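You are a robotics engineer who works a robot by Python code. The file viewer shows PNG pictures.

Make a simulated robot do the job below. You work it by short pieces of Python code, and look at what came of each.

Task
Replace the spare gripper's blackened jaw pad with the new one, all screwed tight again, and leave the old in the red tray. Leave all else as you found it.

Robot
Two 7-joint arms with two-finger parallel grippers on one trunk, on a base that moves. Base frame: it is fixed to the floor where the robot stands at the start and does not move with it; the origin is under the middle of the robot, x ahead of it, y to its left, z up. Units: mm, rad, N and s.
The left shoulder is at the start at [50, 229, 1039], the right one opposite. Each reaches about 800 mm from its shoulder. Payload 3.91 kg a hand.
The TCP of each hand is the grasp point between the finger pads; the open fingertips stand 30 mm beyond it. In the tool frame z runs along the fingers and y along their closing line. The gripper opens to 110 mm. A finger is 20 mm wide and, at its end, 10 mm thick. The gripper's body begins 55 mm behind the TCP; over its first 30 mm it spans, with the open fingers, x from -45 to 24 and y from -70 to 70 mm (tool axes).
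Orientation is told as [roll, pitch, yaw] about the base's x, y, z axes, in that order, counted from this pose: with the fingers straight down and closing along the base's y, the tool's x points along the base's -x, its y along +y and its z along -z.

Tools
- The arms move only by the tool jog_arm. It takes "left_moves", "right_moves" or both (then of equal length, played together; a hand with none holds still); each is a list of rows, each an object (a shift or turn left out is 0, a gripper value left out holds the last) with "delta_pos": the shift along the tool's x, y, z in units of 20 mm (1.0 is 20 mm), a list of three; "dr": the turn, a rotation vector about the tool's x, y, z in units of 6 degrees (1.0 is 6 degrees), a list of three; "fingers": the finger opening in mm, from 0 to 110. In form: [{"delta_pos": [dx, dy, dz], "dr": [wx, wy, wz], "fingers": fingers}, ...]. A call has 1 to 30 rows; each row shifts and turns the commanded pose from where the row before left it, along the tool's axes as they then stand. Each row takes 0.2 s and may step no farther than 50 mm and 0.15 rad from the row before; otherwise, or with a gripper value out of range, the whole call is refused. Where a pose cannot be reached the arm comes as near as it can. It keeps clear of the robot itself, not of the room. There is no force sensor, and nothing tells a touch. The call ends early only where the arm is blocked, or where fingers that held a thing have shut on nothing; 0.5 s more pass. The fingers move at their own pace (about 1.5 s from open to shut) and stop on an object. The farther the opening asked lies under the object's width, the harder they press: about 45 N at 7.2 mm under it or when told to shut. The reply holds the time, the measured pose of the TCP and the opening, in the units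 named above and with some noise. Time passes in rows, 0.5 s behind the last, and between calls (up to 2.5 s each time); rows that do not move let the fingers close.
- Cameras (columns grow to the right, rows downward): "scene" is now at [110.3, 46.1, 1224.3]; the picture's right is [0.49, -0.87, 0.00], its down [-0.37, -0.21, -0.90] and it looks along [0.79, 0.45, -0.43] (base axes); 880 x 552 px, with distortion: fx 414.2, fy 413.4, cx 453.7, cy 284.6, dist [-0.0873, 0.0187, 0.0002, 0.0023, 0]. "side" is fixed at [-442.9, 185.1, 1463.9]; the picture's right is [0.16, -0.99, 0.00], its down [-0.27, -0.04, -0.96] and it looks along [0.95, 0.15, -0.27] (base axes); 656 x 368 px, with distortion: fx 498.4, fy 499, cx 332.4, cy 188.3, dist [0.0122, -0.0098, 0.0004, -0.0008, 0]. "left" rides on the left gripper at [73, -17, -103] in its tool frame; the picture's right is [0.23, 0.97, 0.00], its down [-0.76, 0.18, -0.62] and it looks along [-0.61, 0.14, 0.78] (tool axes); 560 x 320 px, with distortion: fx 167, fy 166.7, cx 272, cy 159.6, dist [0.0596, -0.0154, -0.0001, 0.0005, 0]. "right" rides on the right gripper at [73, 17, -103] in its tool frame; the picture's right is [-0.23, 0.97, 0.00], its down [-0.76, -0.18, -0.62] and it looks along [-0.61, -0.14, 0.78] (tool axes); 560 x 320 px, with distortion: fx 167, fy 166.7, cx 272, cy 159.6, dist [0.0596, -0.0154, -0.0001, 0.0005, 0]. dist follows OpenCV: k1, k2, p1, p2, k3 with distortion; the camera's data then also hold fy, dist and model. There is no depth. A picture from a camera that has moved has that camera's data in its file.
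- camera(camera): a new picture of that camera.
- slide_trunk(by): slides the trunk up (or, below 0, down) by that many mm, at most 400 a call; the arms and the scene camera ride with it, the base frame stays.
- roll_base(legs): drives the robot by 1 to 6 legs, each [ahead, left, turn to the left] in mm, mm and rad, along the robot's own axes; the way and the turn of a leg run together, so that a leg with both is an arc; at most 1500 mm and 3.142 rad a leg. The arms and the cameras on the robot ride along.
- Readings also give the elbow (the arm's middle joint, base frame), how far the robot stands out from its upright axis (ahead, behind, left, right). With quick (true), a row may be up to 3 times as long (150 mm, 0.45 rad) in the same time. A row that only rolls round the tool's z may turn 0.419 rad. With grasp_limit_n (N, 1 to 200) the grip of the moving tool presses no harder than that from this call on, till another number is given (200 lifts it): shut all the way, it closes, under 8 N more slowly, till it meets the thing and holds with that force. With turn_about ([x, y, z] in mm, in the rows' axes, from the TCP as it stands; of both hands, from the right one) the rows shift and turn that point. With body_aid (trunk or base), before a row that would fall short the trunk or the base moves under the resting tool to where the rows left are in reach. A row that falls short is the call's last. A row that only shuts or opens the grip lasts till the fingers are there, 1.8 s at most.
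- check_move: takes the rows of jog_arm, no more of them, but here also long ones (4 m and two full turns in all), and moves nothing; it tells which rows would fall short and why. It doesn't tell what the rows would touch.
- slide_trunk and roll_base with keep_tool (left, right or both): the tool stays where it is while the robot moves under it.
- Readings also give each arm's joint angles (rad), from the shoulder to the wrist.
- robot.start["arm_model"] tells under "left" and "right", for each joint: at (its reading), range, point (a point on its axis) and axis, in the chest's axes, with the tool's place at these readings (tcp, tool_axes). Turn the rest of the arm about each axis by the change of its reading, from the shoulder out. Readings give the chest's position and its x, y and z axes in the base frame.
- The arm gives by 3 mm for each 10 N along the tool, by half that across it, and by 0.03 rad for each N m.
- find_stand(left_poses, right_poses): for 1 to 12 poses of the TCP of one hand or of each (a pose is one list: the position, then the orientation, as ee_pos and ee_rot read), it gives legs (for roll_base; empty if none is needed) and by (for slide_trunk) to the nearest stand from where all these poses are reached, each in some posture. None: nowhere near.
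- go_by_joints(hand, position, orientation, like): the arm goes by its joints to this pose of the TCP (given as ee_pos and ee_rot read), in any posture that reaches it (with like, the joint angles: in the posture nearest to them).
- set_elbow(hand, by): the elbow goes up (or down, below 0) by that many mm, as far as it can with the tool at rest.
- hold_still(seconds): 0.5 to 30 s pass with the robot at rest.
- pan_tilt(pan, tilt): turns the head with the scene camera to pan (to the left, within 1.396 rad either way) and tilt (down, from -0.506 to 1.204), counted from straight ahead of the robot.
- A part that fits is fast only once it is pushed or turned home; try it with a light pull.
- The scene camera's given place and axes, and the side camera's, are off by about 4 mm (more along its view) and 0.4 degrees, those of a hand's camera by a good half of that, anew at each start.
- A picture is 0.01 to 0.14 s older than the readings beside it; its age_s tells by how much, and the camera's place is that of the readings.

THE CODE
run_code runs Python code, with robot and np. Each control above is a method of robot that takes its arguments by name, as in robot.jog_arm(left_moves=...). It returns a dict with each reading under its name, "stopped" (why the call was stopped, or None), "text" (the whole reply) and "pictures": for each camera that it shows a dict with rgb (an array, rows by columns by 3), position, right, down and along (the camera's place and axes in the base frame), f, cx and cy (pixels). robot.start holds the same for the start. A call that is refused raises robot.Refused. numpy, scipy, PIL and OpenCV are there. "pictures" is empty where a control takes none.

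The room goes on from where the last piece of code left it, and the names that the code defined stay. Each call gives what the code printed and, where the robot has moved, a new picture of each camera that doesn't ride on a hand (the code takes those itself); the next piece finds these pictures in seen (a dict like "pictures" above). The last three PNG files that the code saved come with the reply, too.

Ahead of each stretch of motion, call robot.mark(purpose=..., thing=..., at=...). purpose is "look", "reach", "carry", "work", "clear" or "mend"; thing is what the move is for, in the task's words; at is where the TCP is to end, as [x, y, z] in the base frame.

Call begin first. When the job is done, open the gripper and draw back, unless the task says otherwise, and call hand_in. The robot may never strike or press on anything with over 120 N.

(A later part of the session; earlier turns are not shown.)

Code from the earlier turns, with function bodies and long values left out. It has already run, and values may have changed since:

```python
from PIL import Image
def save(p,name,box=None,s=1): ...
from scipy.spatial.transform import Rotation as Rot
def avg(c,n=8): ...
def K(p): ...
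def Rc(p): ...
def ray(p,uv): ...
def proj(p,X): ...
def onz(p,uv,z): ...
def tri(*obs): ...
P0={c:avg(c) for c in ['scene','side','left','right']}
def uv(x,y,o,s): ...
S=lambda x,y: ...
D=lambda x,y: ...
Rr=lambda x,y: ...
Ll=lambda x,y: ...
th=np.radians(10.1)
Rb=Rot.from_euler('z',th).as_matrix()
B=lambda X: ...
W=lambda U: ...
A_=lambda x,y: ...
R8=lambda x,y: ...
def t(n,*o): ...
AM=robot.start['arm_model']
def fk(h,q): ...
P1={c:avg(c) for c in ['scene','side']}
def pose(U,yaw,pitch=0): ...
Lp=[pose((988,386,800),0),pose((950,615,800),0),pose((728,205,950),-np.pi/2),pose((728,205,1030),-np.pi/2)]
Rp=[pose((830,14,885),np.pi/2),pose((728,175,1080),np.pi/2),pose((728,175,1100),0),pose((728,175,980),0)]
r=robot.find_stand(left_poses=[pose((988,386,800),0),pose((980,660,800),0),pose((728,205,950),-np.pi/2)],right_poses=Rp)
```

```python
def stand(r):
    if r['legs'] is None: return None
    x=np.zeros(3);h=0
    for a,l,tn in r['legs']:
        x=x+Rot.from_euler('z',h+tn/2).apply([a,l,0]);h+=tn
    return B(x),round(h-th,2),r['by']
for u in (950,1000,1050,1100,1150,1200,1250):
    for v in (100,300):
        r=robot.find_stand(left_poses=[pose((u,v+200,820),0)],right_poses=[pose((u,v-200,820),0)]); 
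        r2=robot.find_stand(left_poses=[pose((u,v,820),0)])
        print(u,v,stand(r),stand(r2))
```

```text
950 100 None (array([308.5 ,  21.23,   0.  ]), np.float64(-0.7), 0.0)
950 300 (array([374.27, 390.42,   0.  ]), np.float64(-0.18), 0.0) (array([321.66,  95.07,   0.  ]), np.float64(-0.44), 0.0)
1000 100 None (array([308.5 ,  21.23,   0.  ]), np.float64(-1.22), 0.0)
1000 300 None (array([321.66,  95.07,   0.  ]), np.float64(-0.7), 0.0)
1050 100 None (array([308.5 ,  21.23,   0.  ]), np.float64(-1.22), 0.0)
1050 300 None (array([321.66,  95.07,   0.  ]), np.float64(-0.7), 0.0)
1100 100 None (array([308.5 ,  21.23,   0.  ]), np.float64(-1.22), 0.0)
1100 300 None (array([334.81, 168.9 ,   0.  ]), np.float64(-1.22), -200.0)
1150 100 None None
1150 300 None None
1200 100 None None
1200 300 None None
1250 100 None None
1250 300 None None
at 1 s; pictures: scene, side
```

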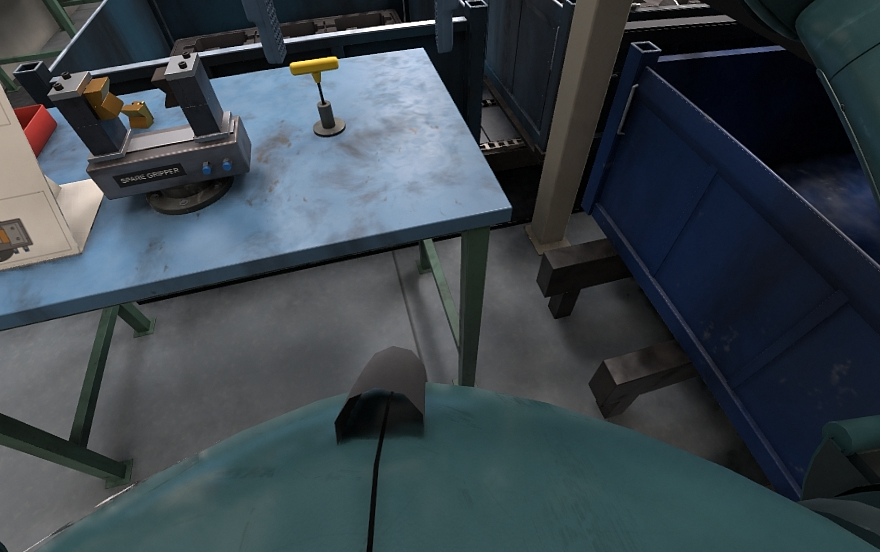

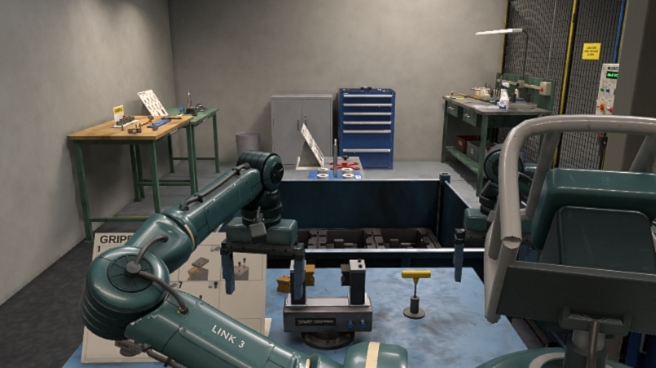

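```python
from scipy.optimize import least_squares
R0=np.diag([-1.,1,-1])
def Rt(rpy): return Rot.from_euler('xyz',rpy).as_matrix()@R0
def rpy_of(R): return Rot.from_matrix(R@R0.T).as_euler('xyz')
def ik(h,Xc,Rc_,q0,wq=1e-2):
    rg=np.array(AM[h]['range'])
    def f(q):
        p,R,_=fk(h,q); return np.r_[(p-Xc),300*Rot.from_matrix(R@Rc_.T).as_rotvec(),wq*100*(q-q0)]
    s=least_squares(f,np.clip(q0,rg[:,0]+1e-3,rg[:,1]-1e-3),bounds=(rg[:,0],rg[:,1]))
    return s.x,np.linalg.norm(s.fun[:6])
def test(su,sv,hd,lift):
    C=np.array([su,sv,1039+lift]);Rz=Rot.from_euler('z',hd).as_matrix()
    for h,L in (('left',[((728,205,1030),-1.57),((728,205,955),-1.57),((900,450,950),-0.6),((950,620,810),0),((988,386,810),-0.3)]),('right',[((830,14,960),1.57),((830,14,890),1.57),((728,175,1100),1.57),((728,175,1100),0),((728,175,975),0)])):
        q=np.array(AM[h]['at'])
        for U,yaw in L:
            q,e=ik(h,Rz.T@(np.array(U)-C),Rz.T@Rt([0,0,yaw]),q)
            pts=fk(h,q)[2]@Rz.T+C
            print(h,U,yaw,q,round(e,1),'elbow',pts[3].round())
for a in ((370,260,0,80),(355,270,-0.176,80)):
    print(a);test(*a)
```

```text
(370, 260, 0, 80)
left (728, 205, 1030) -1.57 [-1.15  2.57  1.48  2.1   1.93 -1.31 -0.07] 118.3 elbow [ 668.  641. 1227.]
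left (728, 205, 955) -1.57 [-1.15  2.57  1.29  2.16  1.83 -1.14 -0.06] 125.8 elbow [ 669.  642. 1224.]
left (900, 450, 950) -0.6 [-1.15  2.57  1.    1.5   1.96 -1.27  0.16] 8.5 elbow [ 670.  644. 1219.]
left (950, 620, 810) 0 [-1.15  2.57  0.36  1.29  2.37 -0.8   0.18] 46.2 elbow [ 669.  652. 1209.]
left (988, 386, 810) -0.3 [-1.15  2.57  0.75  1.6   1.95 -0.81  0.47] 144.6 elbow [ 670.  647. 1214.]
right (830, 14, 960) 1.57 [ 2.33  0.56 -2.57  2.23 -1.71  0.85 -3.  ] 141.6 elbow [ 626. -123. 1292.]
right (830, 14, 890) 1.57 [ 2.15  0.57 -2.57  2.15 -1.83  0.82 -3.  ] 120.1 elbow [ 654. -126. 1251.]
right (728, 175, 1100) 1.57 [ 1.66  0.44 -1.08  2.   -1.27  2.01 -3.  ] 31.5 elbow [ 706.  -86. 1154.]
right (728, 175, 1100) 0 [ 1.8   0.51 -1.25  1.93 -1.22  1.9  -1.64] 0.0 elbow [ 691. -105. 1187.]
right (728, 175, 975) 0 [ 1.57  0.57 -1.41  2.08 -1.49  1.71 -1.63] 0.0 elbow [ 691. -120. 1123.]
(355, 270, -0.176, 80)
left (728, 205, 1030) -1.57 [-1.15  2.57  1.46  2.03  1.93 -1.39  0.03] 74.2 elbow [ 715.  593. 1227.]
left (728, 205, 955) -1.57 [-1.15  2.57  1.26  2.1   1.83 -1.2   0.04] 81.9 elbow [ 717.  594. 1223.]
left (900, 450, 950) -0.6 [-1.15  2.34  1.03  1.58  1.86 -1.34  0.24] 0.0 elbow [ 691.  657. 1202.]
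left (950, 620, 810) 0 [-1.15  2.57  0.08  1.2   2.71 -0.77 -0.01] 10.6 elbow [ 716.  608. 1207.]
left (988, 386, 810) -0.3 [-1.15  2.57  0.62  1.48  2.07 -0.81  0.45] 92.5 elbow [ 718.  600. 1212.]
right (830, 14, 960) 1.57 [ 2.3   0.31 -2.57  2.1  -1.75  0.66 -3.  ] 160.0 elbow [ 579.  -89. 1305.]
right (830, 14, 890) 1.57 [ 2.13  0.32 -2.57  2.02 -1.84  0.66 -3.  ] 139.0 elbow [ 607.  -96. 1262.]
right (728, 175, 1100) 1.57 [ 1.65  0.25 -1.09  1.92 -1.35  2.01 -3.  ] 71.8 elbow [ 652.  -75. 1152.]
right (728, 175, 1100) 0 [ 1.73  0.3  -1.21  1.73 -1.33  1.95 -1.81] 0.0 elbow [ 643.  -90. 1175.]
right (728, 175, 975) 0 [ 1.52  0.36 -1.37  1.88 -1.56  1.76 -1.81] 0.0 elbow [ 640. -107. 1108.]
at 1 s; pictures: none, as the robot has not moved
```

```python
def test(su,sv,hd,lift):
    C=np.array([su,sv,1039+lift]);Rz=Rot.from_euler('z',hd).as_matrix()
    for h,q0,L in (('left',[1.7,.5,-1.4,2,1.7,-1.7,.3],[((728,205,1030),-1.57),((728,205,955),-1.57),((900,450,950),-0.6),((950,620,810),0),((988,386,810),-0.3)]),('right',[1.7,.5,-1.4,2,-1.4,1.7,0],[((830,14,960),-1.57),((830,14,890),-1.57),((728,175,1100),-1.57),((728,175,1100),0),((728,175,975),0)])):
        q=np.array(q0)
        for U,yaw in L:
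            q,e=ik(h,Rz.T@(np.array(U)-C),Rz.T@Rt([0,0,yaw]),q)
            pts=fk(h,q)[2]@Rz.T+C
            print(h,U,yaw,q,round(e,1),'elbow',pts[3].round())
for a in ((370,260,0,80),(355,270,-0.176,80),(355,250,-0.26,60)):
    print(a);test(*a)
```

```text
(370, 260, 0, 80)
left (728, 205, 1030) -1.57 [ 1.72  0.1  -1.4   1.71  1.75 -1.73  0.06] 0.0 elbow [ 726.  501. 1168.]
left (728, 205, 955) -1.57 [ 1.6   0.12 -1.52  1.76  1.61 -1.62  0.07] 0.0 elbow [ 730.  505. 1129.]
left (900, 450, 950) -0.6 [ 1.59  0.63 -1.53  1.46  1.58 -1.62  0.22] 0.0 elbow [ 682.  656. 1125.]
left (950, 620, 810) 0 [ 1.36  0.71 -1.58  0.97  1.52 -1.35  0.26] 0.0 elbow [ 662.  676. 1066.]
left (988, 386, 810) -0.3 [ 1.38  0.15 -1.6   0.67  1.5  -1.38  0.23] 0.0 elbow [ 723.  516. 1058.]
right (830, 14, 960) -1.57 [ 1.59  0.92 -1.49  1.8  -1.54  1.66 -0.69] 0.0 elbow [ 624. -203. 1124.]
right (830, 14, 890) -1.57 [ 1.47  0.92 -1.56  1.79 -1.65  1.52 -0.7 ] 0.0 elbow [ 623. -203. 1098.]
right (728, 175, 1100) -1.57 [ 1.92  0.54 -1.39  1.93 -1.16  1.79 -0.11] 0.0 elbow [ 678. -112. 1216.]
right (728, 175, 1100) 0 [ 1.77  0.51 -1.21  1.93 -1.23  1.92 -1.63] 0.0 elbow [ 693. -103. 1181.]
right (728, 175, 975) 0 [ 1.54  0.57 -1.38  2.08 -1.51  1.73 -1.63] 0.0 elbow [ 692. -119. 1115.]
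(355, 270, -0.176, 80)
left (728, 205, 1030) -1.57 [ 1.71  0.28 -1.4   1.79  1.75 -1.74  0.15] 0.0 elbow [ 751.  500. 1165.]
left (728, 205, 955) -1.57 [ 1.59  0.3  -1.51  1.84  1.61 -1.63  0.16] 0.0 elbow [ 754.  504. 1126.]
left (900, 450, 950) -0.6 [ 1.58  0.87 -1.52  1.58  1.58 -1.63  0.29] 0.0 elbow [ 695.  670. 1122.]
left (950, 620, 810) 0 [ 1.33  0.98 -1.58  1.13  1.54 -1.33  0.33] 0.0 elbow [ 669.  697. 1074.]
left (988, 386, 810) -0.3 [ 1.37  0.44 -1.6   0.91  1.5  -1.37  0.36] 0.0 elbow [ 743.  549. 1061.]
right (830, 14, 960) -1.57 [ 1.6   0.62 -1.51  1.53 -1.55  1.64 -0.84] 0.0 elbow [ 595. -172. 1127.]
right (830, 14, 890) -1.57 [ 1.49  0.62 -1.57  1.53 -1.64  1.52 -0.84] 0.0 elbow [ 594. -172. 1097.]
right (728, 175, 1100) -1.57 [ 1.89  0.34 -1.39  1.73 -1.22  1.8  -0.29] 0.0 elbow [ 627.  -98. 1216.]
right (728, 175, 1100) 0 [ 1.78  0.32 -1.26  1.73 -1.3   1.9  -1.82] 0.0 elbow [ 639.  -93. 1187.]
right (728, 175, 975) 0 [ 1.57  0.37 -1.42  1.88 -1.53  1.72 -1.81] 0.0 elbow [ 639. -109. 1121.]
(355, 250, -0.26, 60)
left (728, 205, 1030) -1.57 [ 1.74  0.44 -1.36  1.9   1.81 -1.78  0.2 ] 0.0 elbow [ 766.  495. 1152.]
left (728, 205, 955) -1.57 [ 1.61  0.46 -1.47  1.97  1.66 -1.67  0.21] 0.0 elbow [ 770.  501. 1113.]
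left (900, 450, 950) -0.6 [ 1.6   1.05 -1.48  1.67  1.6  -1.68  0.27] 0.0 elbow [ 693.  666. 1106.]
left (950, 620, 810) 0 [ 1.35  1.17 -1.57  1.22  1.56 -1.34  0.31] 0.0 elbow [ 666.  691. 1068.]
left (988, 386, 810) -0.3 [ 1.4   0.66 -1.59  1.11  1.51 -1.39  0.41] 0.0 elbow [ 751.  563. 1054.]
right (830, 14, 960) -1.57 [ 1.63  0.44 -1.5   1.42 -1.53  1.67 -0.85] 0.0 elbow [ 593. -169. 1118.]
right (830, 14, 890) -1.57 [ 1.52  0.45 -1.56  1.44 -1.61  1.56 -0.84] 0.0 elbow [ 593. -171. 1085.]
right (728, 175, 1100) -1.57 [ 1.92  0.17 -1.36  1.58 -1.22  1.83 -0.34] 0.0 elbow [ 615.  -91. 1208.]
right (728, 175, 1100) 0 [ 1.81  0.14 -1.23  1.58 -1.31  1.93 -1.87] 0.0 elbow [ 627.  -86. 1180.]
right (728, 175, 975) 0 [ 1.6   0.2  -1.4   1.76 -1.51  1.74 -1.84] 0.0 elbow [ 631. -104. 1112.]
at 1 s; pictures: none, as the robot has not moved
```

```python
robot.mark(purpose='reach',thing='spare gripper and hex key on the bench',at=[715,355,1197])
r=robot.slide_trunk(by=110); print(r['stopped'])
Ps={c:avg(c,4) for c in ['scene','side']}
r=robot.roll_base(legs=[[300,330,0]]); print(r['text']); last=r
P2={c:avg(c) for c in ['scene','left','right']}
save(P2['scene'],'a.png',None,1.8)
save(P2['left'],'b.png',None,2.5)
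save(P2['right'],'c.png',None,2.5)
```

```text
None
time_s: 6.8
left_ee_pos: [607.2, 735.1, 1194.8]
left_ee_rot: [-0.002, -0.003, -0.008]
left_opening: 110.1
left_joint angles: [0.264, 2.093, 0.136, 1.854, 2.19, -1.796, 0.323]
left_elbow: [329.0, 814.5, 1305.8]
right_ee_pos: [710.0, 338.4, 1196.4]
right_ee_rot: [-0.001, 0.0, -0.011]
right_opening: 109.8
right_joint angles: [1.895, 0.079, -1.208, 1.328, -1.323, 2.011, -1.775]
right_elbow: [635.9, 79.8, 1254.8]
trunk travel left (down, up): [-369.0, 134.0]
robot x, y, heading: [296.2, 321.5, -0.012]
stands out: [461.0, 295.0, 566.0, 302.0]
chest position: [294.4, 316.7, 1148.7]
chest axes: [[1.0, -0.0098, 0.0001], [0.0098, 1.0, 0.0001], [-0.0001, -0.0001, 1.0]]
head pan, tilt: [-0.099, 0.918]
at 7 s; pictures: scene, side, a.png, b.png, c.png
```

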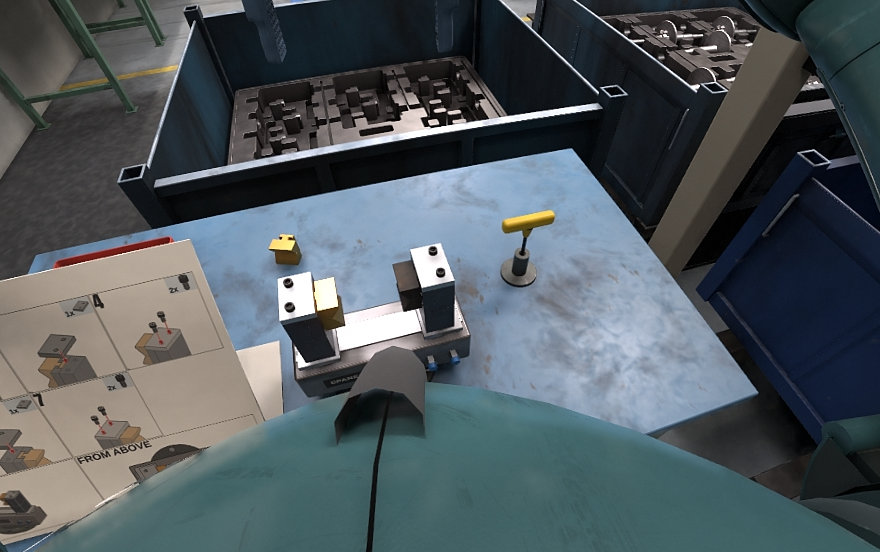

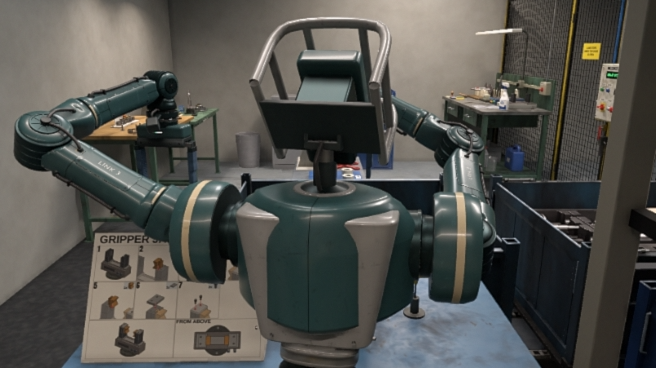

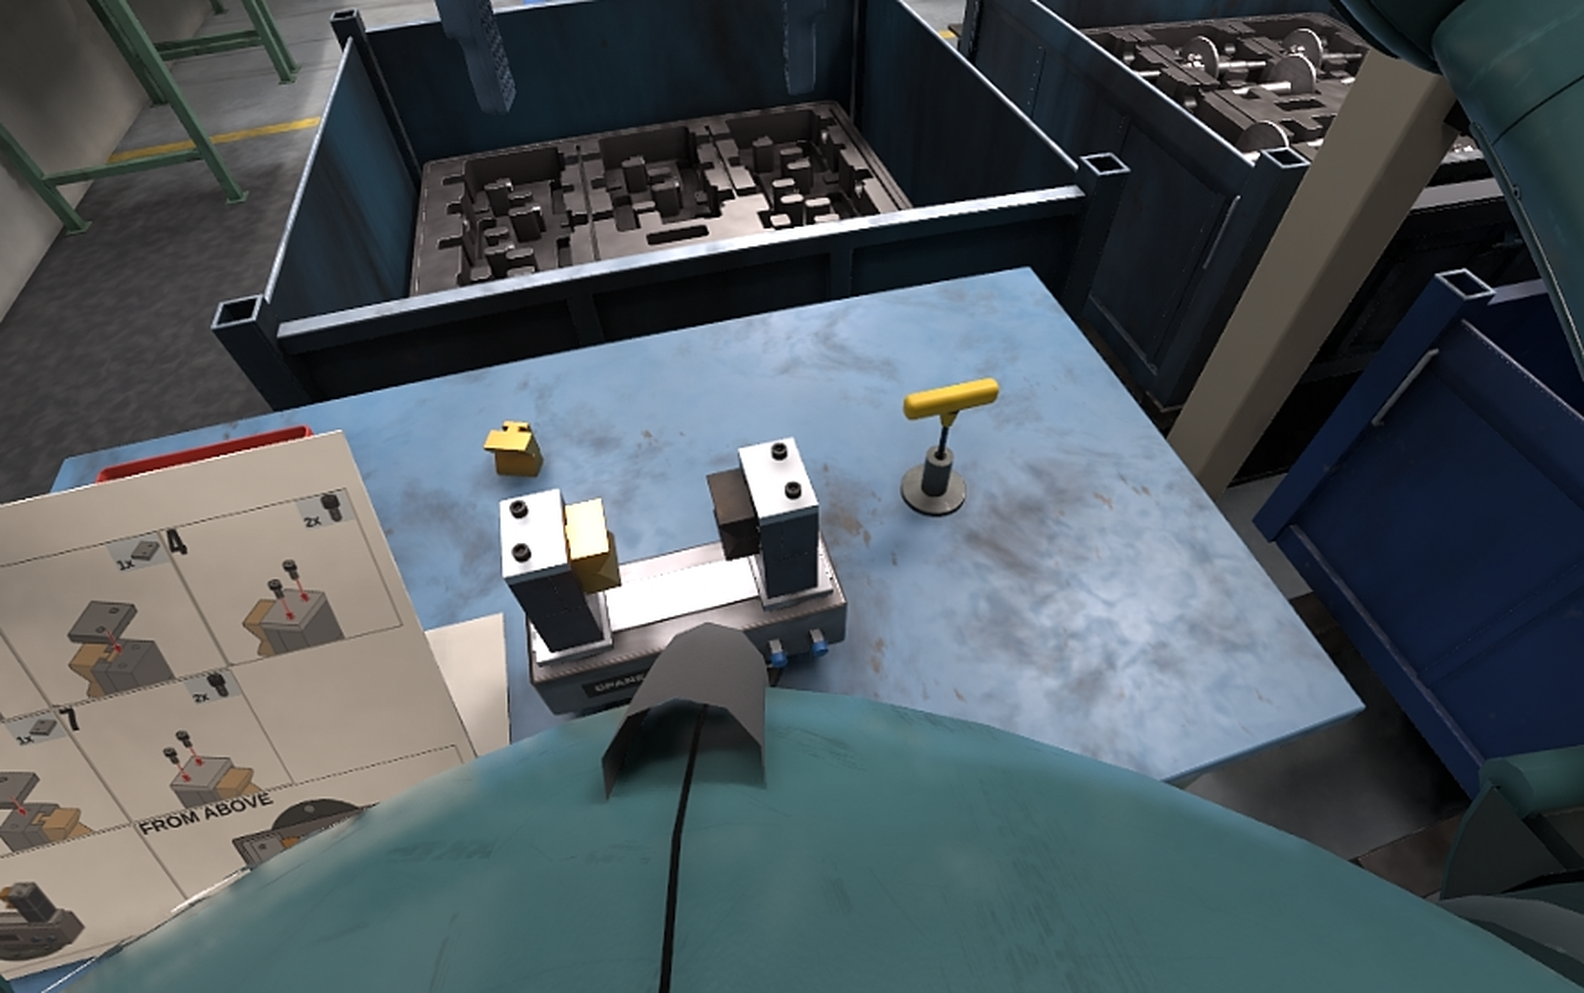

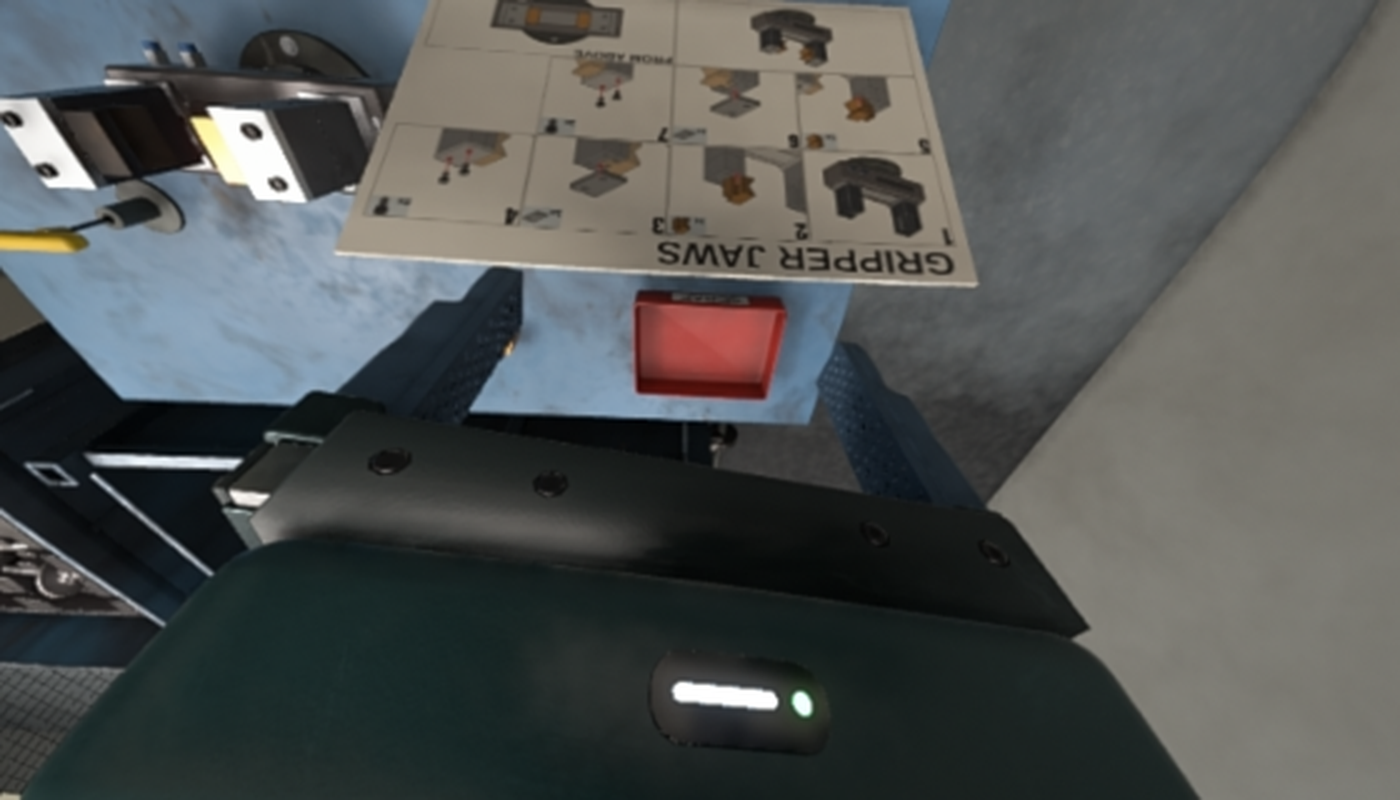

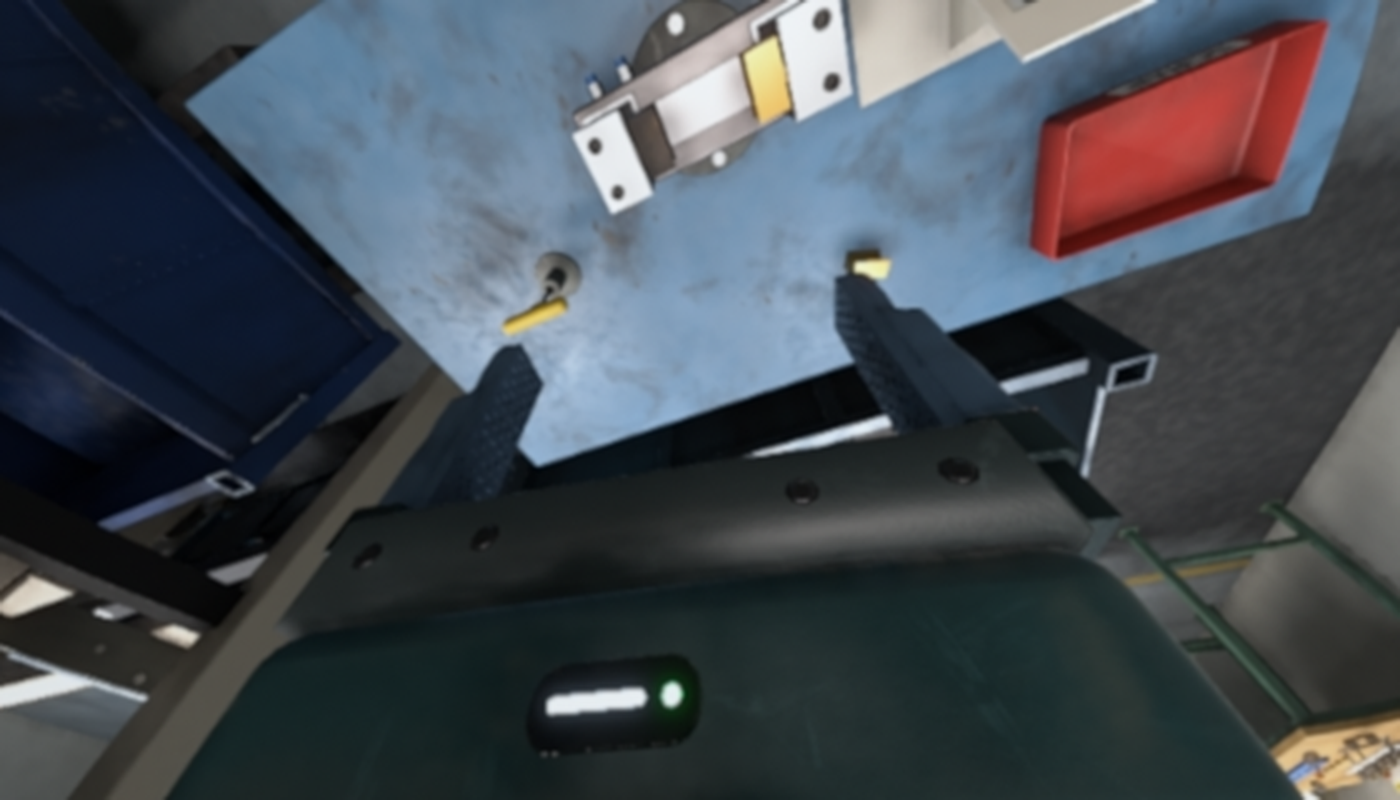

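```python
from PIL import ImageDraw
def crop(p,box,s,gam=1,pts=None,lines=None,step=10,mode=Image.BICUBIC):
    a=p['rgb'] if isinstance(p,dict) else p
    box=[int(b) for b in box]
    if gam!=1: a=(255*(a/255.)**gam).astype(np.uint8)
    im=Image.fromarray(a).crop(box); im=im.resize((int(im.width*s),int(im.height*s)),mode)
    d=ImageDraw.Draw(im); m=lambda q:((q[0]-box[0]+.5)*s,(q[1]-box[1]+.5)*s)
    for x in range(-(-box[0]//step)*step,box[2],step):
        X=m((x,0))[0]; d.line([(X,0),(X,8)],fill=(255,0,0)); d.text((X+2,8),str(x),fill=(255,0,0))
    for y in range(-(-box[1]//step)*step,box[3],step):
        Y=m((0,y))[1]; d.line([(0,Y),(8,Y)],fill=(255,0,0)); d.text((10,Y-5),str(y),fill=(255,0,0))
    if pts is not None:
        for q in proj(p,pts):
            X,Y=m(q); d.line([(X-5,Y),(X+5,Y)],fill=(0,255,0)); d.line([(X,Y-5),(X,Y+5)],fill=(0,255,0))
    if lines is not None:
        for L in lines: d.line([m(q) for q in proj(p,L)],fill=(255,0,255))
    return im
def row(ims,name):
    w=sum(i.width+4 for i in ims);h=max(i.height for i in ims);o=Image.new('RGB',(w,h));x=0
    for i in ims:o.paste(i,(x,0));x+=i.width+4
    o.save(name)
P2={c:avg(c,24) for c in ['scene','left','right']}
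row([crop(P2['scene'],(385,235,465,320),10,0.6),crop(P2['scene'],(270,260,350,345),10,0.6)],'a.png')
row([crop(P2['right'],(220,30,280,95),12,0.7),crop(P2['right'],(290,0,350,65),12,0.7)],'b.png')
row([crop(P2['scene'],(490,200,565,295),10),crop(P2['right'],(190,90,245,145),14)],'c.png')
```

```text
at 7 s; pictures: a.png, b.png, c.png
```

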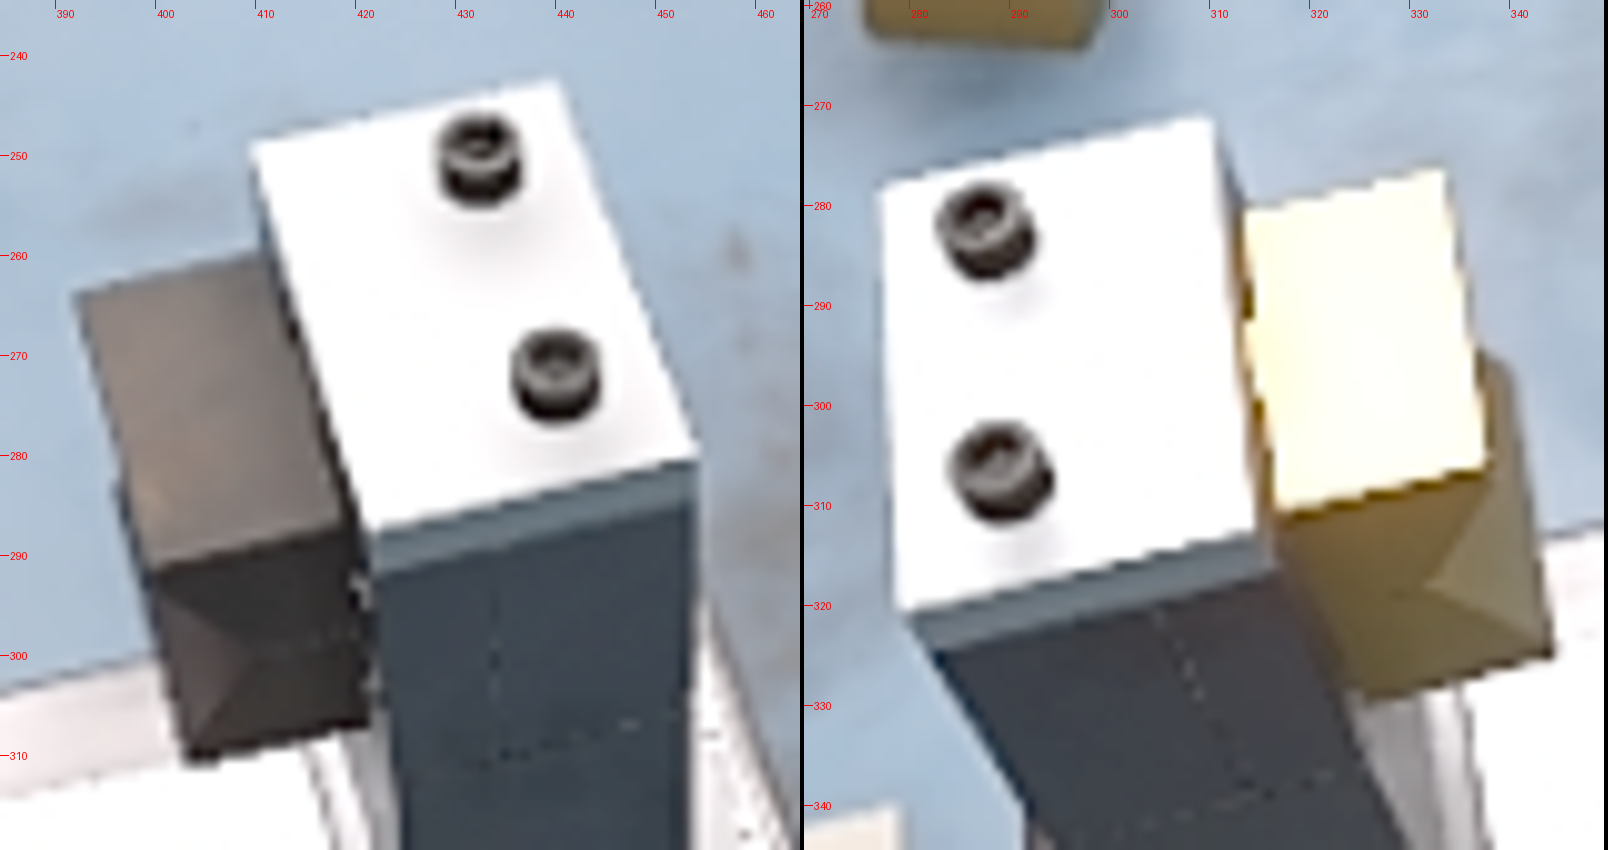

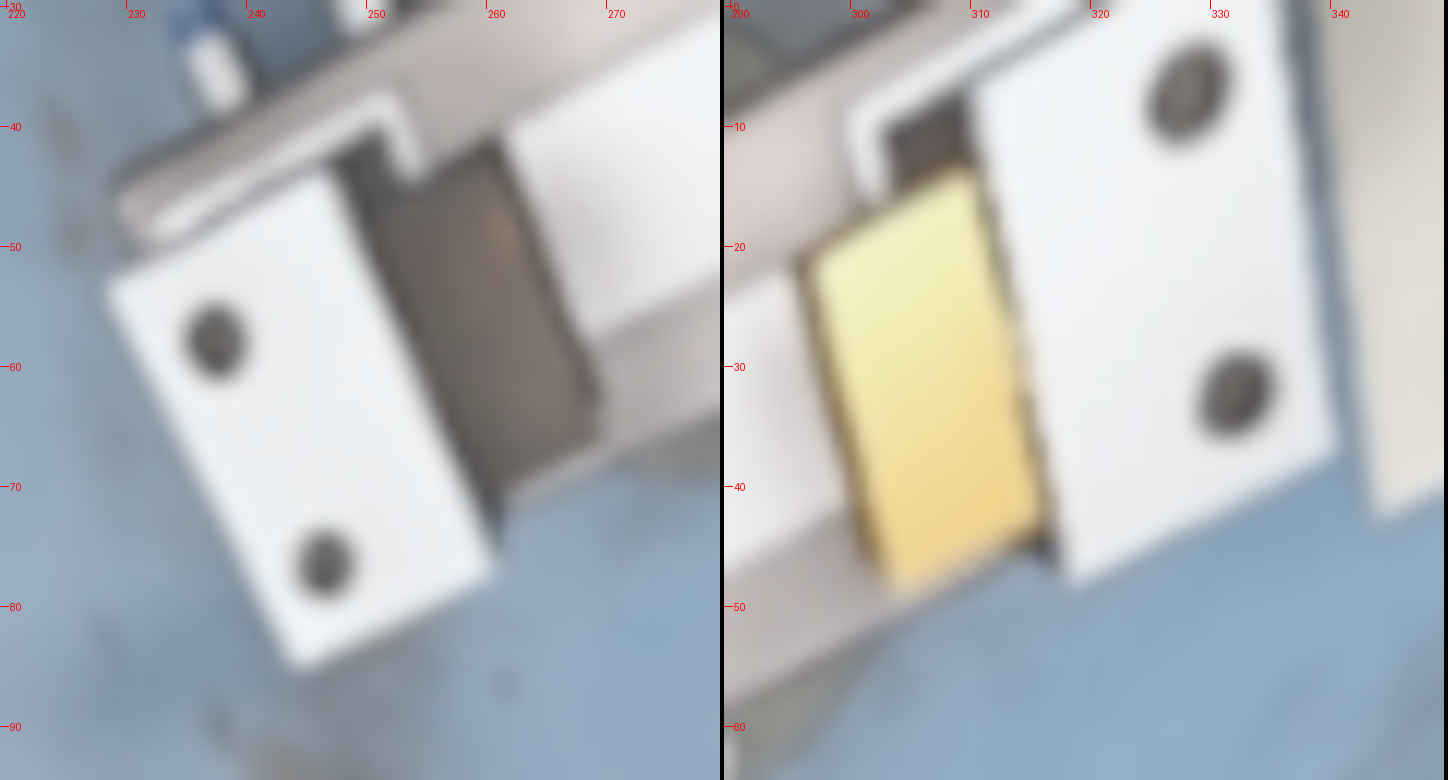

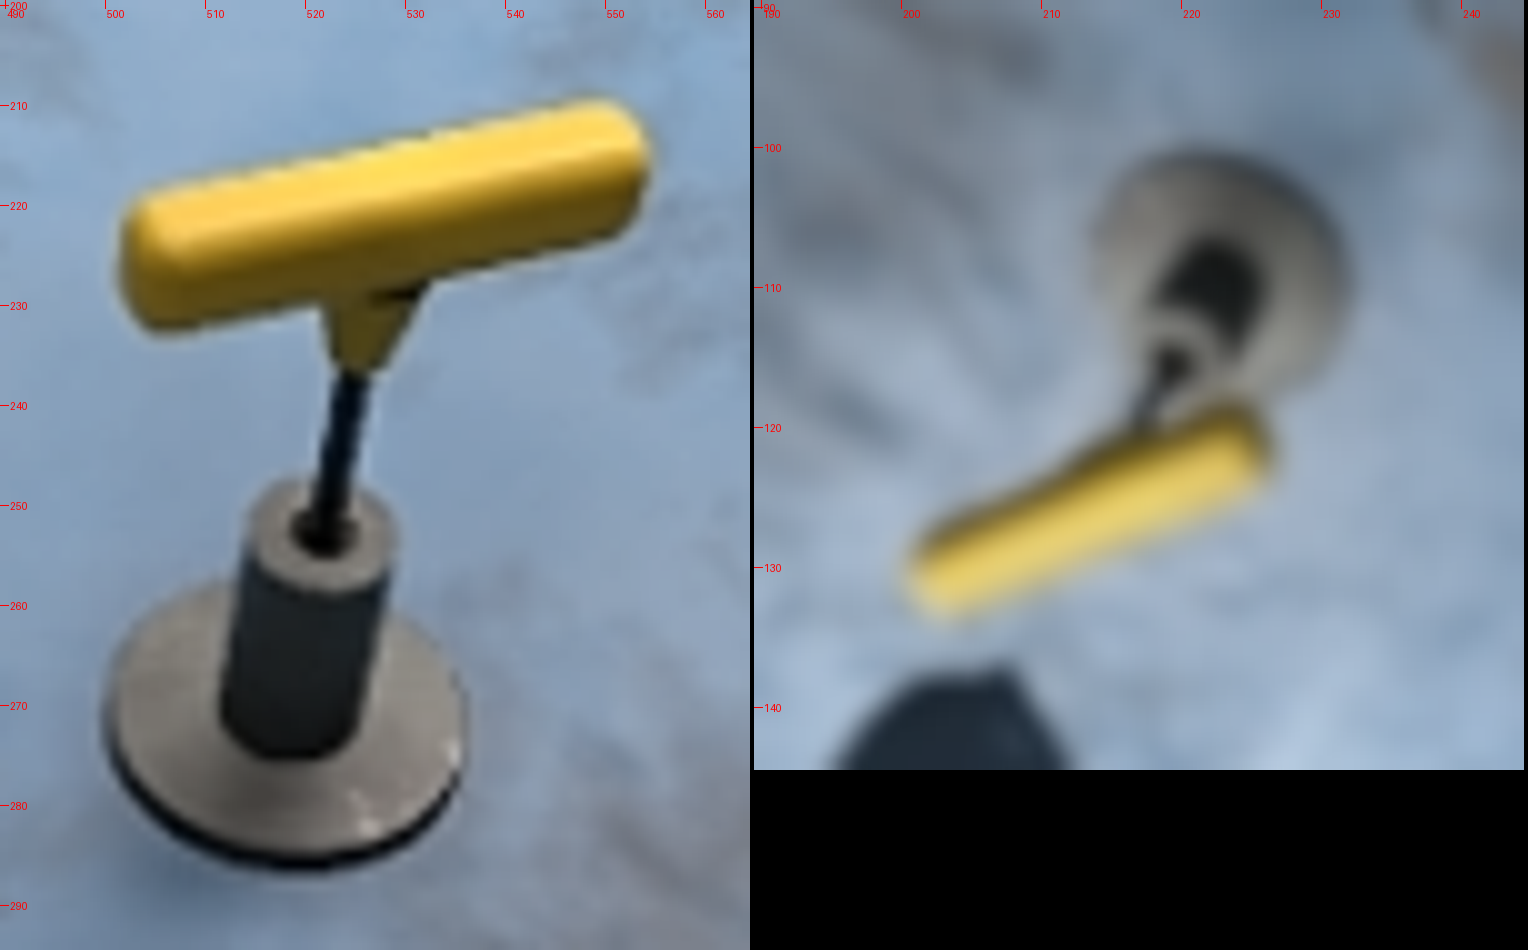

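```python
sc=P2['scene'];rc=P2['right'];lc=P2['left']
def t(n,*o):
    X,e=tri(*o); print(n,X,e); return X
t('near screw',(sc,(440.1,272.0)),(rc,(237.5,57.9)))
t('far screw',(sc,(432.5,250.5)),(rc,(246.6,76.5)))
t('L near screw',(sc,(289.3,306.7)),(rc,(328.2,7.3)))
t('L far screw',(sc,(287.8,282.7)),(rc,(332.3,32.3)))
c=[t('c1',(sc,(409.5,249)),(rc,(261.3,77.2))),t('c2',(sc,(440,242.2)),(rc,(244.2,85.8))),t('c3',(sc,(454.4,280)),(rc,(228,53.2))),t('c4',(sc,(421.3,287.6)),(rc,(246.4,43)))]
print([np.linalg.norm(c[i]-c[i-1]) for i in range(4)])
t('pad far',(sc,(391.7,264)),(rc,(270,65.5)))
t('pad near',(sc,(399.6,291.2)),(rc,(260.3,41.3)))
t('handle c',(sc,(527.8,221.2)),(rc,(213.6,126.2)))
t('handle L',(sc,(501.3,226.4)),(rc,(226,120.8)))
t('handle R',(sc,(554.3,216)),(rc,(201,131.6)))
t('holder top',(sc,(521.8,252.8)),(rc,(219.4,115.5)))
t('holder base',(sc,(518.3,270.7)),(rc,(222.9,109.5)))
t('newpad',(sc,(283,243)),(rc,(349,107)))
for n,q in (('tray',(636,293)),('tray',(786,300)),('tray',(768,398)),('tray',(636,396))): print(n,onz(lc,uv(*q,(0,0),2.5),800))
t('tray nr',(lc,uv(636,293,(0,0),2.5)),(rc,uv(1058,124,(0,0),2.5)))
t('tray fr',(lc,uv(636,396,(0,0),2.5)),(rc,uv(1050,259,(0,0),2.5)),(sc,uv(309,426,(0,0),1.8)))
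t('tray nl',(lc,uv(786,300,(0,0),2.5)),(rc,uv(1327,21,(0,0),2.5)))
t('card tr',(lc,uv(336,252,(0,0),2.5)),(sc,uv(342,430,(0,0),1.8)),(rc,uv(1023,60,(0,0),2.5)))
print(onz(lc,uv(977,285,(0,0),2.5),1026))
```

```text
near screw [668.82 290.99 962.47] [2.6, 2.6]
far screw [699.49 296.49 962.45] [2.5, 2.5]
L near screw [642.6  443.37 959.79] [2.4, 2.4]
L far screw [673.56 449.13 959.57] [2.3, 2.3]
c1 [707.8  321.52 958.5 ] [2.2, 2.2]
c2 [713.92 286.69 959.48] [3.1, 3.1]
c3 [659.12 277.23 959.53] [2.6, 2.6]
c4 [653.27 311.87 958.88] [2.2, 2.2]
[np.float64(55.38159314225939), np.float64(35.38324245335123), np.float64(55.61063999335512), np.float64(35.139072967562456)]
pad far [694.56 341.75 951.31] [2.5, 2.5]
pad near [656.86 334.39 951.17] [2.4, 2.4]
handle c [806.43 157.47 890.26] [3.0, 3.0]
handle L [799.26 196.33 891.06] [3.1, 3.1]
handle R [813.4  117.26 890.19] [3.3, 3.3]
holder top [805.12 157.79 825.16] [3.0, 3.0]
holder base [804.45 158.49 782.56] [2.4, 2.4]
newpad [878.22 532.83 812.44] [0.9, 0.9]
tray [764.92 710.96 800.  ]
tray [733.16 898.58 800.  ]
tray [888.7  931.37 800.  ]
tray [928.43 735.74 800.  ]
tray nr [780.75 711.81 778.01] [5.2, 5.2]
tray fr [924.38 734.65 803.95] [1.2, 4.9, 3.8]
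tray nl [743.15 902.64 797.42] [8.5, 8.5]
card tr [ 681.17  523.41 1023.43] [3.6, 3.2, 2.6]
[ 606.55  935.55 1026.  ]
at 7 s; pictures: none, as the robot has not moved
```

```python
from scipy.interpolate import PchipInterpolator
CMD={h:[np.array(last[h+'_ee_pos'],float),np.array(last[h+'_ee_rot'],float)] for h in ('left','right')}
LOG=[]
def rows_from(h,poses,fing=None):
    p,e=CMD[h];R=Rt(e);rows=[]
    for i,(p2,e2) in enumerate(poses):
        R2=Rt(e2); d=R.T@(p2-p); w=Rot.from_matrix(R.T@R2).as_rotvec()
        d[np.abs(d)<1e-7]=0; w[np.abs(w)<1e-9]=0
        rw={'delta_pos':[float(x) for x in d/20],'dr':[float(x) for x in np.degrees(w)/6]}
        if fing is not None:
            f=fing[i] if hasattr(fing,'__len__') else fing
            if f is not None: rw['fingers']=float(f)
        rows.append(rw);p,R=p2,R2
    return rows
def path(h,wps,v=35,w=0.13,n=None):
    X=[np.r_[CMD[h][0],CMD[h][1]]]
    for p,e in wps: X.append(np.r_[X[-1][:3] if p is None else p,X[-1][3:] if e is None else e])
    X=np.array(X,float); dX=np.diff(X,axis=0)
    c=np.r_[0,np.cumsum(np.maximum(np.maximum(np.linalg.norm(dX[:,:3],axis=1)/v,np.linalg.norm(dX[:,3:],axis=1)/w),1e-6))]
    f=PchipInterpolator(c,X); N=n or max(1,int(np.ceil(c[-1])))
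    while True:
        sp=np.minimum(1,np.minimum(np.arange(N)+0.8,N-np.arange(N)-0.3)/2.5); s=np.cumsum(sp)/sp.sum()*c[-1]
        Y=f(s); D=np.diff(np.r_[X[:1],Y],axis=0)
        if n or (np.linalg.norm(D[:,:3],axis=1).max()<=v*1.1 and np.linalg.norm(D[:,3:],axis=1).max()<=min(w*1.1,0.145)): break
        N+=1
    return [(y[:3],y[3:]) for y in Y]
def rep(r,h):
    print('t',r['time_s'],h,'stop',r['stopped'],'pos',np.array(r[h+'_ee_pos']),'d',np.array(r[h+'_ee_pos'])-CMD[h][0],'rot',list(map(float,r[h+'_ee_rot'])),'dmrad',1000*Rot.from_matrix(Rt(r[h+'_ee_rot'])@Rt(CMD[h][1]).T).as_rotvec(),'open',r[h+'_opening'],'q',np.array(r[h+'_joint angles']),'elb',np.array(r[h+'_elbow']).round(),'chest',np.array(r['chest position']))
def run(h,poses,fing=None,check=False,quiet=False,**kw):
    global last
    for i in range(0,len(poses),30):
        ps=poses[i:i+30]; rows=rows_from(h,ps,fing[i:i+30] if hasattr(fing,'__len__') else fing)
        if check: print(len(poses),robot.check_move(**{h+'_moves':rows})['text']); return
        r=robot.jog_arm(**{h+'_moves':rows},**kw); last=r
        CMD[h]=[ps[-1][0].copy(),ps[-1][1].copy()]
        LOG.append((h,CMD[h][0].copy(),CMD[h][1].copy(),{k:v for k,v in r.items() if k!='pictures'}))
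        if not quiet or r['stopped']: rep(r,h)
        if r['stopped']: print(r['text']); break
    return r
def go(h,wps,fing=None,v=35,w=0.13,**kw): return run(h,path(h,wps,v,w),fing,**kw)
YK=th-np.pi/2
wps=[([790,185,1050],[0,0,YK+0.25]),([806,158,955],[0,0,YK])]
go('right',wps,40,check=True)
robot.mark(purpose='reach',thing='hex key',at=[806,158,955])
r=go('right',wps,40); print(r['text'],r['pictures'].keys())
P3={c:avg(c,16) for c in ['scene','right']}
save(P3['right'],'a.png',None,2.5)
crop(P3['scene'],(470,100,610,300),5,0.7).save('b.png')
```

```text
15 every row is in reach
t 10.2 right stop None pos [806.4 160.4 956.1] d [0.4 2.4 1.1] rot [0.0, 0.002, -1.398] dmrad [ 1.97  0.35 -3.48] open 40.4 q [ 1.71  0.57 -1.79  1.52 -1.45  1.43 -0.82] elb [ 608.  -67. 1184.] chest [ 294.7  317.1 1148.8]
time_s: 10.2
left_ee_pos: [607.4, 735.5, 1194.7]
left_ee_rot: [-0.002, -0.003, -0.008]
left_opening: 110.1
left_joint angles: [0.265, 2.093, 0.136, 1.854, 2.19, -1.796, 0.323]
left_elbow: [329.0, 814.5, 1305.8]
right_ee_pos: [806.4, 160.4, 956.1]
right_ee_rot: [0.0, 0.002, -1.398]
right_opening: 40.4
right_joint angles: [1.71, 0.571, -1.789, 1.525, -1.445, 1.433, -0.822]
right_elbow: [608.5, -67.4, 1183.6]
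right joints allow a turn about the tool's z of: [3.84, -2.094]
trunk travel left (down, up): [-369.0, 134.0]
robot x, y, heading: [296.4, 321.8, -0.012]
stands out: [572.0, 295.0, 566.0, 448.0]
chest position: [294.7, 317.1, 1148.8]
chest axes: [[1.0, -0.0097, 0.0], [0.0097, 1.0, 0.0], [0.0, 0.0, 1.0]]
head pan, tilt: [-0.099, 0.918] dict_keys([])
at 10 s; pictures: scene, side, a.png, b.png
```

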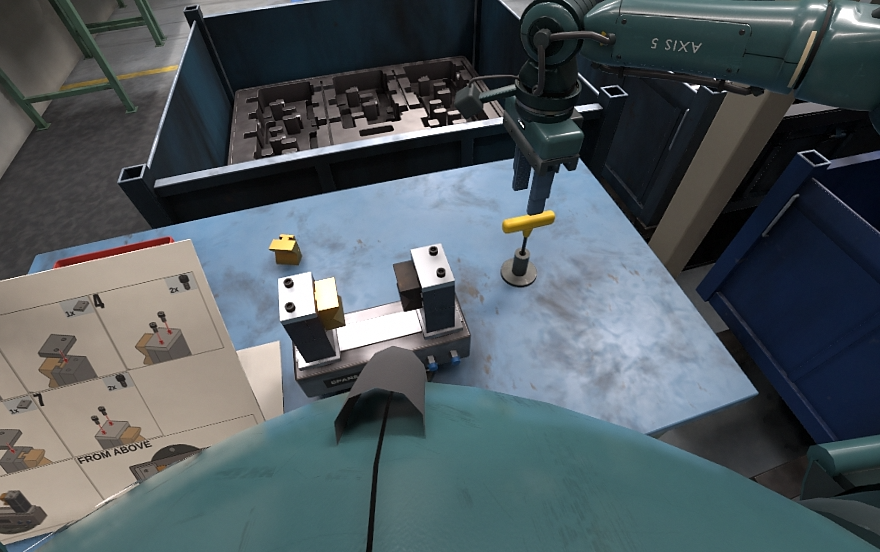

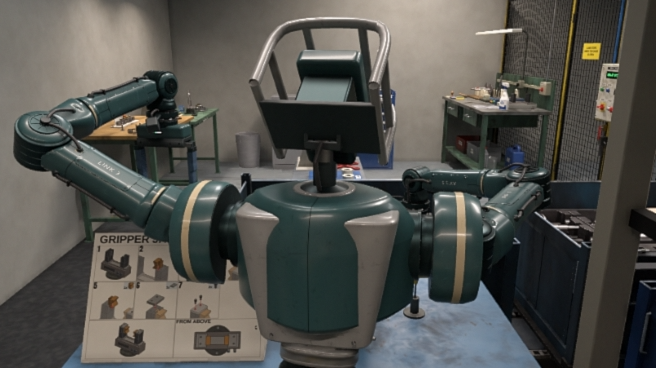

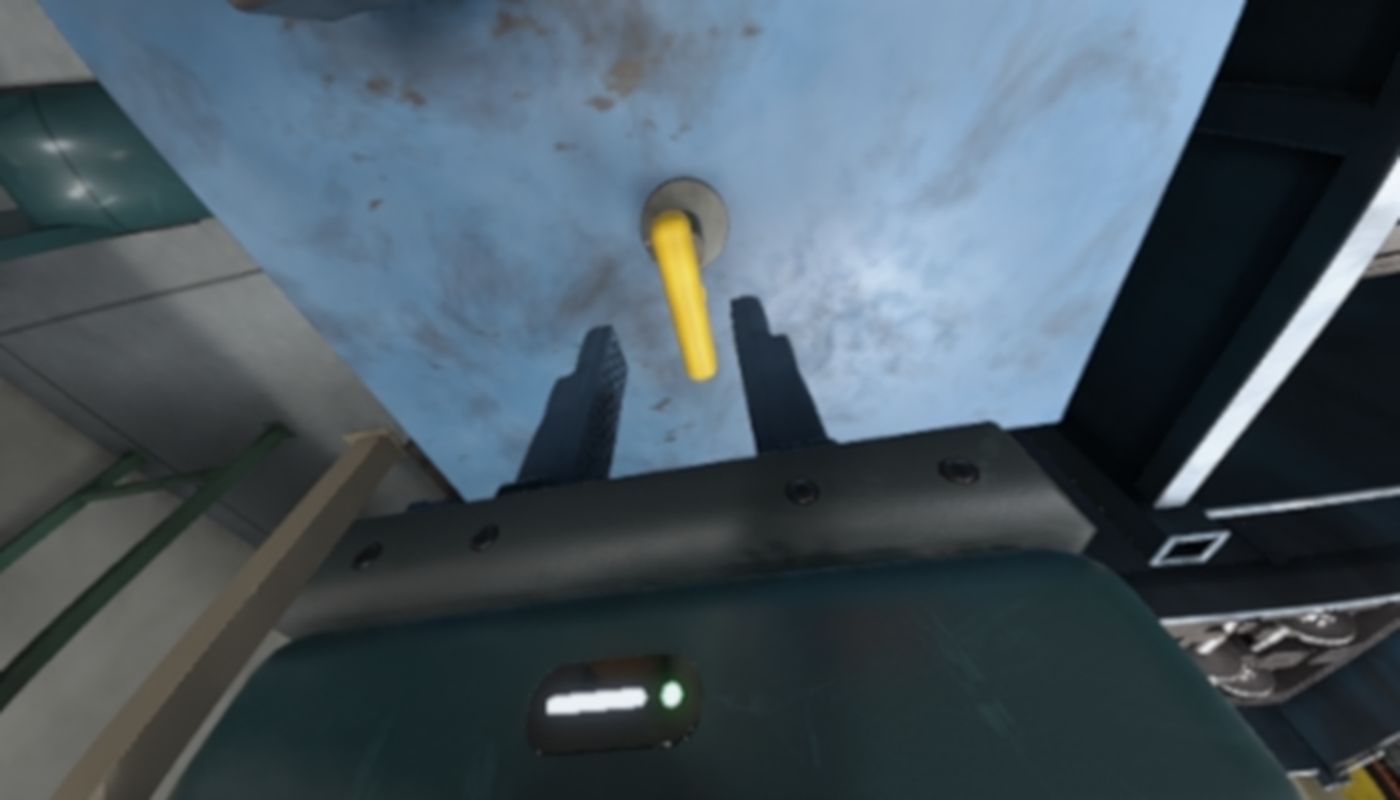

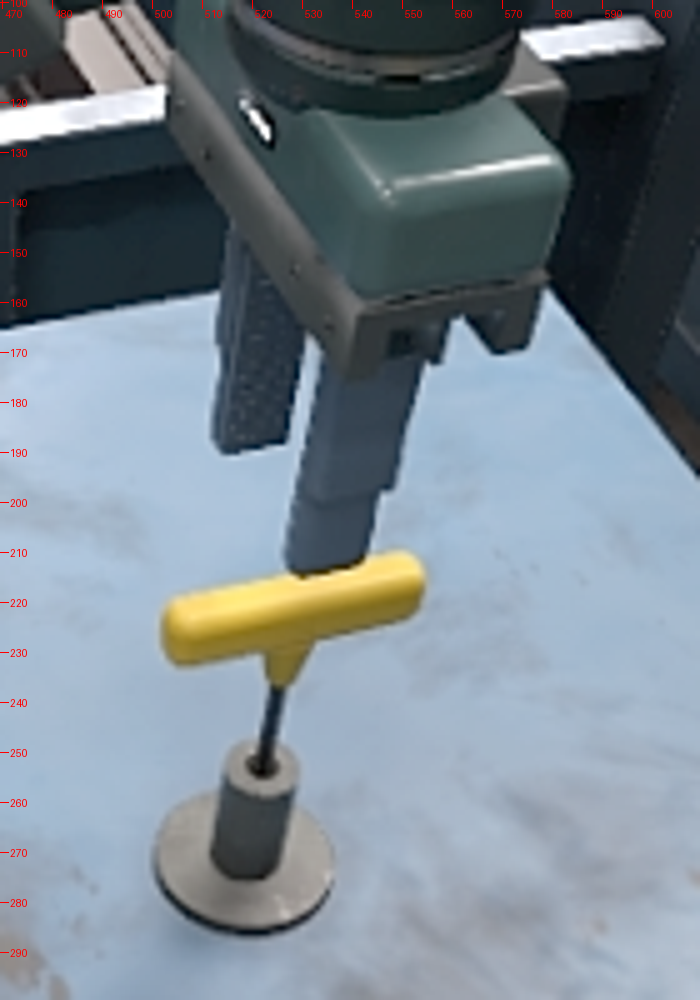

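```python
def T(r,h): return np.array(r[h+'_ee_pos'],float),Rt(r[h+'_ee_rot'])
def box(c,s,R=np.eye(3),o=np.zeros(3)):
    c=np.array(c,float);s=np.array(s,float)/2;L=[]
    for ax in range(3):
        for a in(-1,1):
            for b in(-1,1):
                q=np.roll([[-1,a,b],[1,a,b]],ax,axis=1)*s+c; L.append(q@R.T+o)
    return L
def fingers(r,h):
    p,R=T(r,h);o=r[h+'_opening']/2
    return box([0,o+5,15],[20,10,30],R,p)+box([0,-o-5,15],[20,10,30],R,p)
r3=last
r2={'right_ee_pos':[710.0,338.4,1196.4],'right_ee_rot':[-0.001,0,-0.011],'right_opening':109.8,'left_ee_pos':[607.2,735.1,1194.8],'left_ee_rot':[-0.002,-0.003,-0.008],'left_opening':110.1}
row([crop(P3['scene'],(495,160,565,240),11,0.6,lines=fingers(r3,'right')),crop(P3['scene'],(495,160,565,240),11,0.6)],'a.png')
crop(P3['right'],(215,65,335,175),10,0.6,lines=fingers(r3,'right')).save('b.png')
row([crop(P2['right'],(180,125,230,185),8,0.5,lines=fingers(r2,'right')),crop(P2['right'],(320,95,370,155),8,0.5,lines=fingers(r2,'right')),crop(P0['left'],(170,95,220,155),8,0.5,lines=fingers(robot.start,'left')),crop(P0['left'],(315,125,365,185),8,0.5,lines=fingers(robot.start,'left'))],'c.png')
for r_,p in ((robot.start,P0['right']),(r2,P2['right']),(r3,P3['right'])):
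    o,R=T(r_,'right'); print(R.T@(p['position']-o),np.round(Rc(p)@R,4).tolist())
print(P2['scene']['position'],P3['scene']['position'],P2['scene']['along'].tolist(),P3['scene']['along'].tolist())
```

```text
[  72.2    19.4  -102.25] [[-0.2287, 0.9735, -0.0012], [-0.7613, -0.1795, -0.6231], [-0.6067, -0.1415, 0.7822]]
[  71.49   17.21 -103.72] [[-0.2271, 0.9739, -0.0021], [-0.7608, -0.1789, -0.6239], [-0.608, -0.14, 0.7815]]
[ 72.62  17.21 -99.75] [[-0.2275, 0.9737, -0.0013], [-0.762, -0.1788, -0.6224], [-0.6063, -0.1407, 0.7828]]
[ 398.8  308.8 1293.4] [ 399.1  309.3 1293.5] [0.6034, -0.066, -0.7947] [0.6034, -0.0661, -0.7947]
at 10 s; pictures: a.png, b.png, c.png
```

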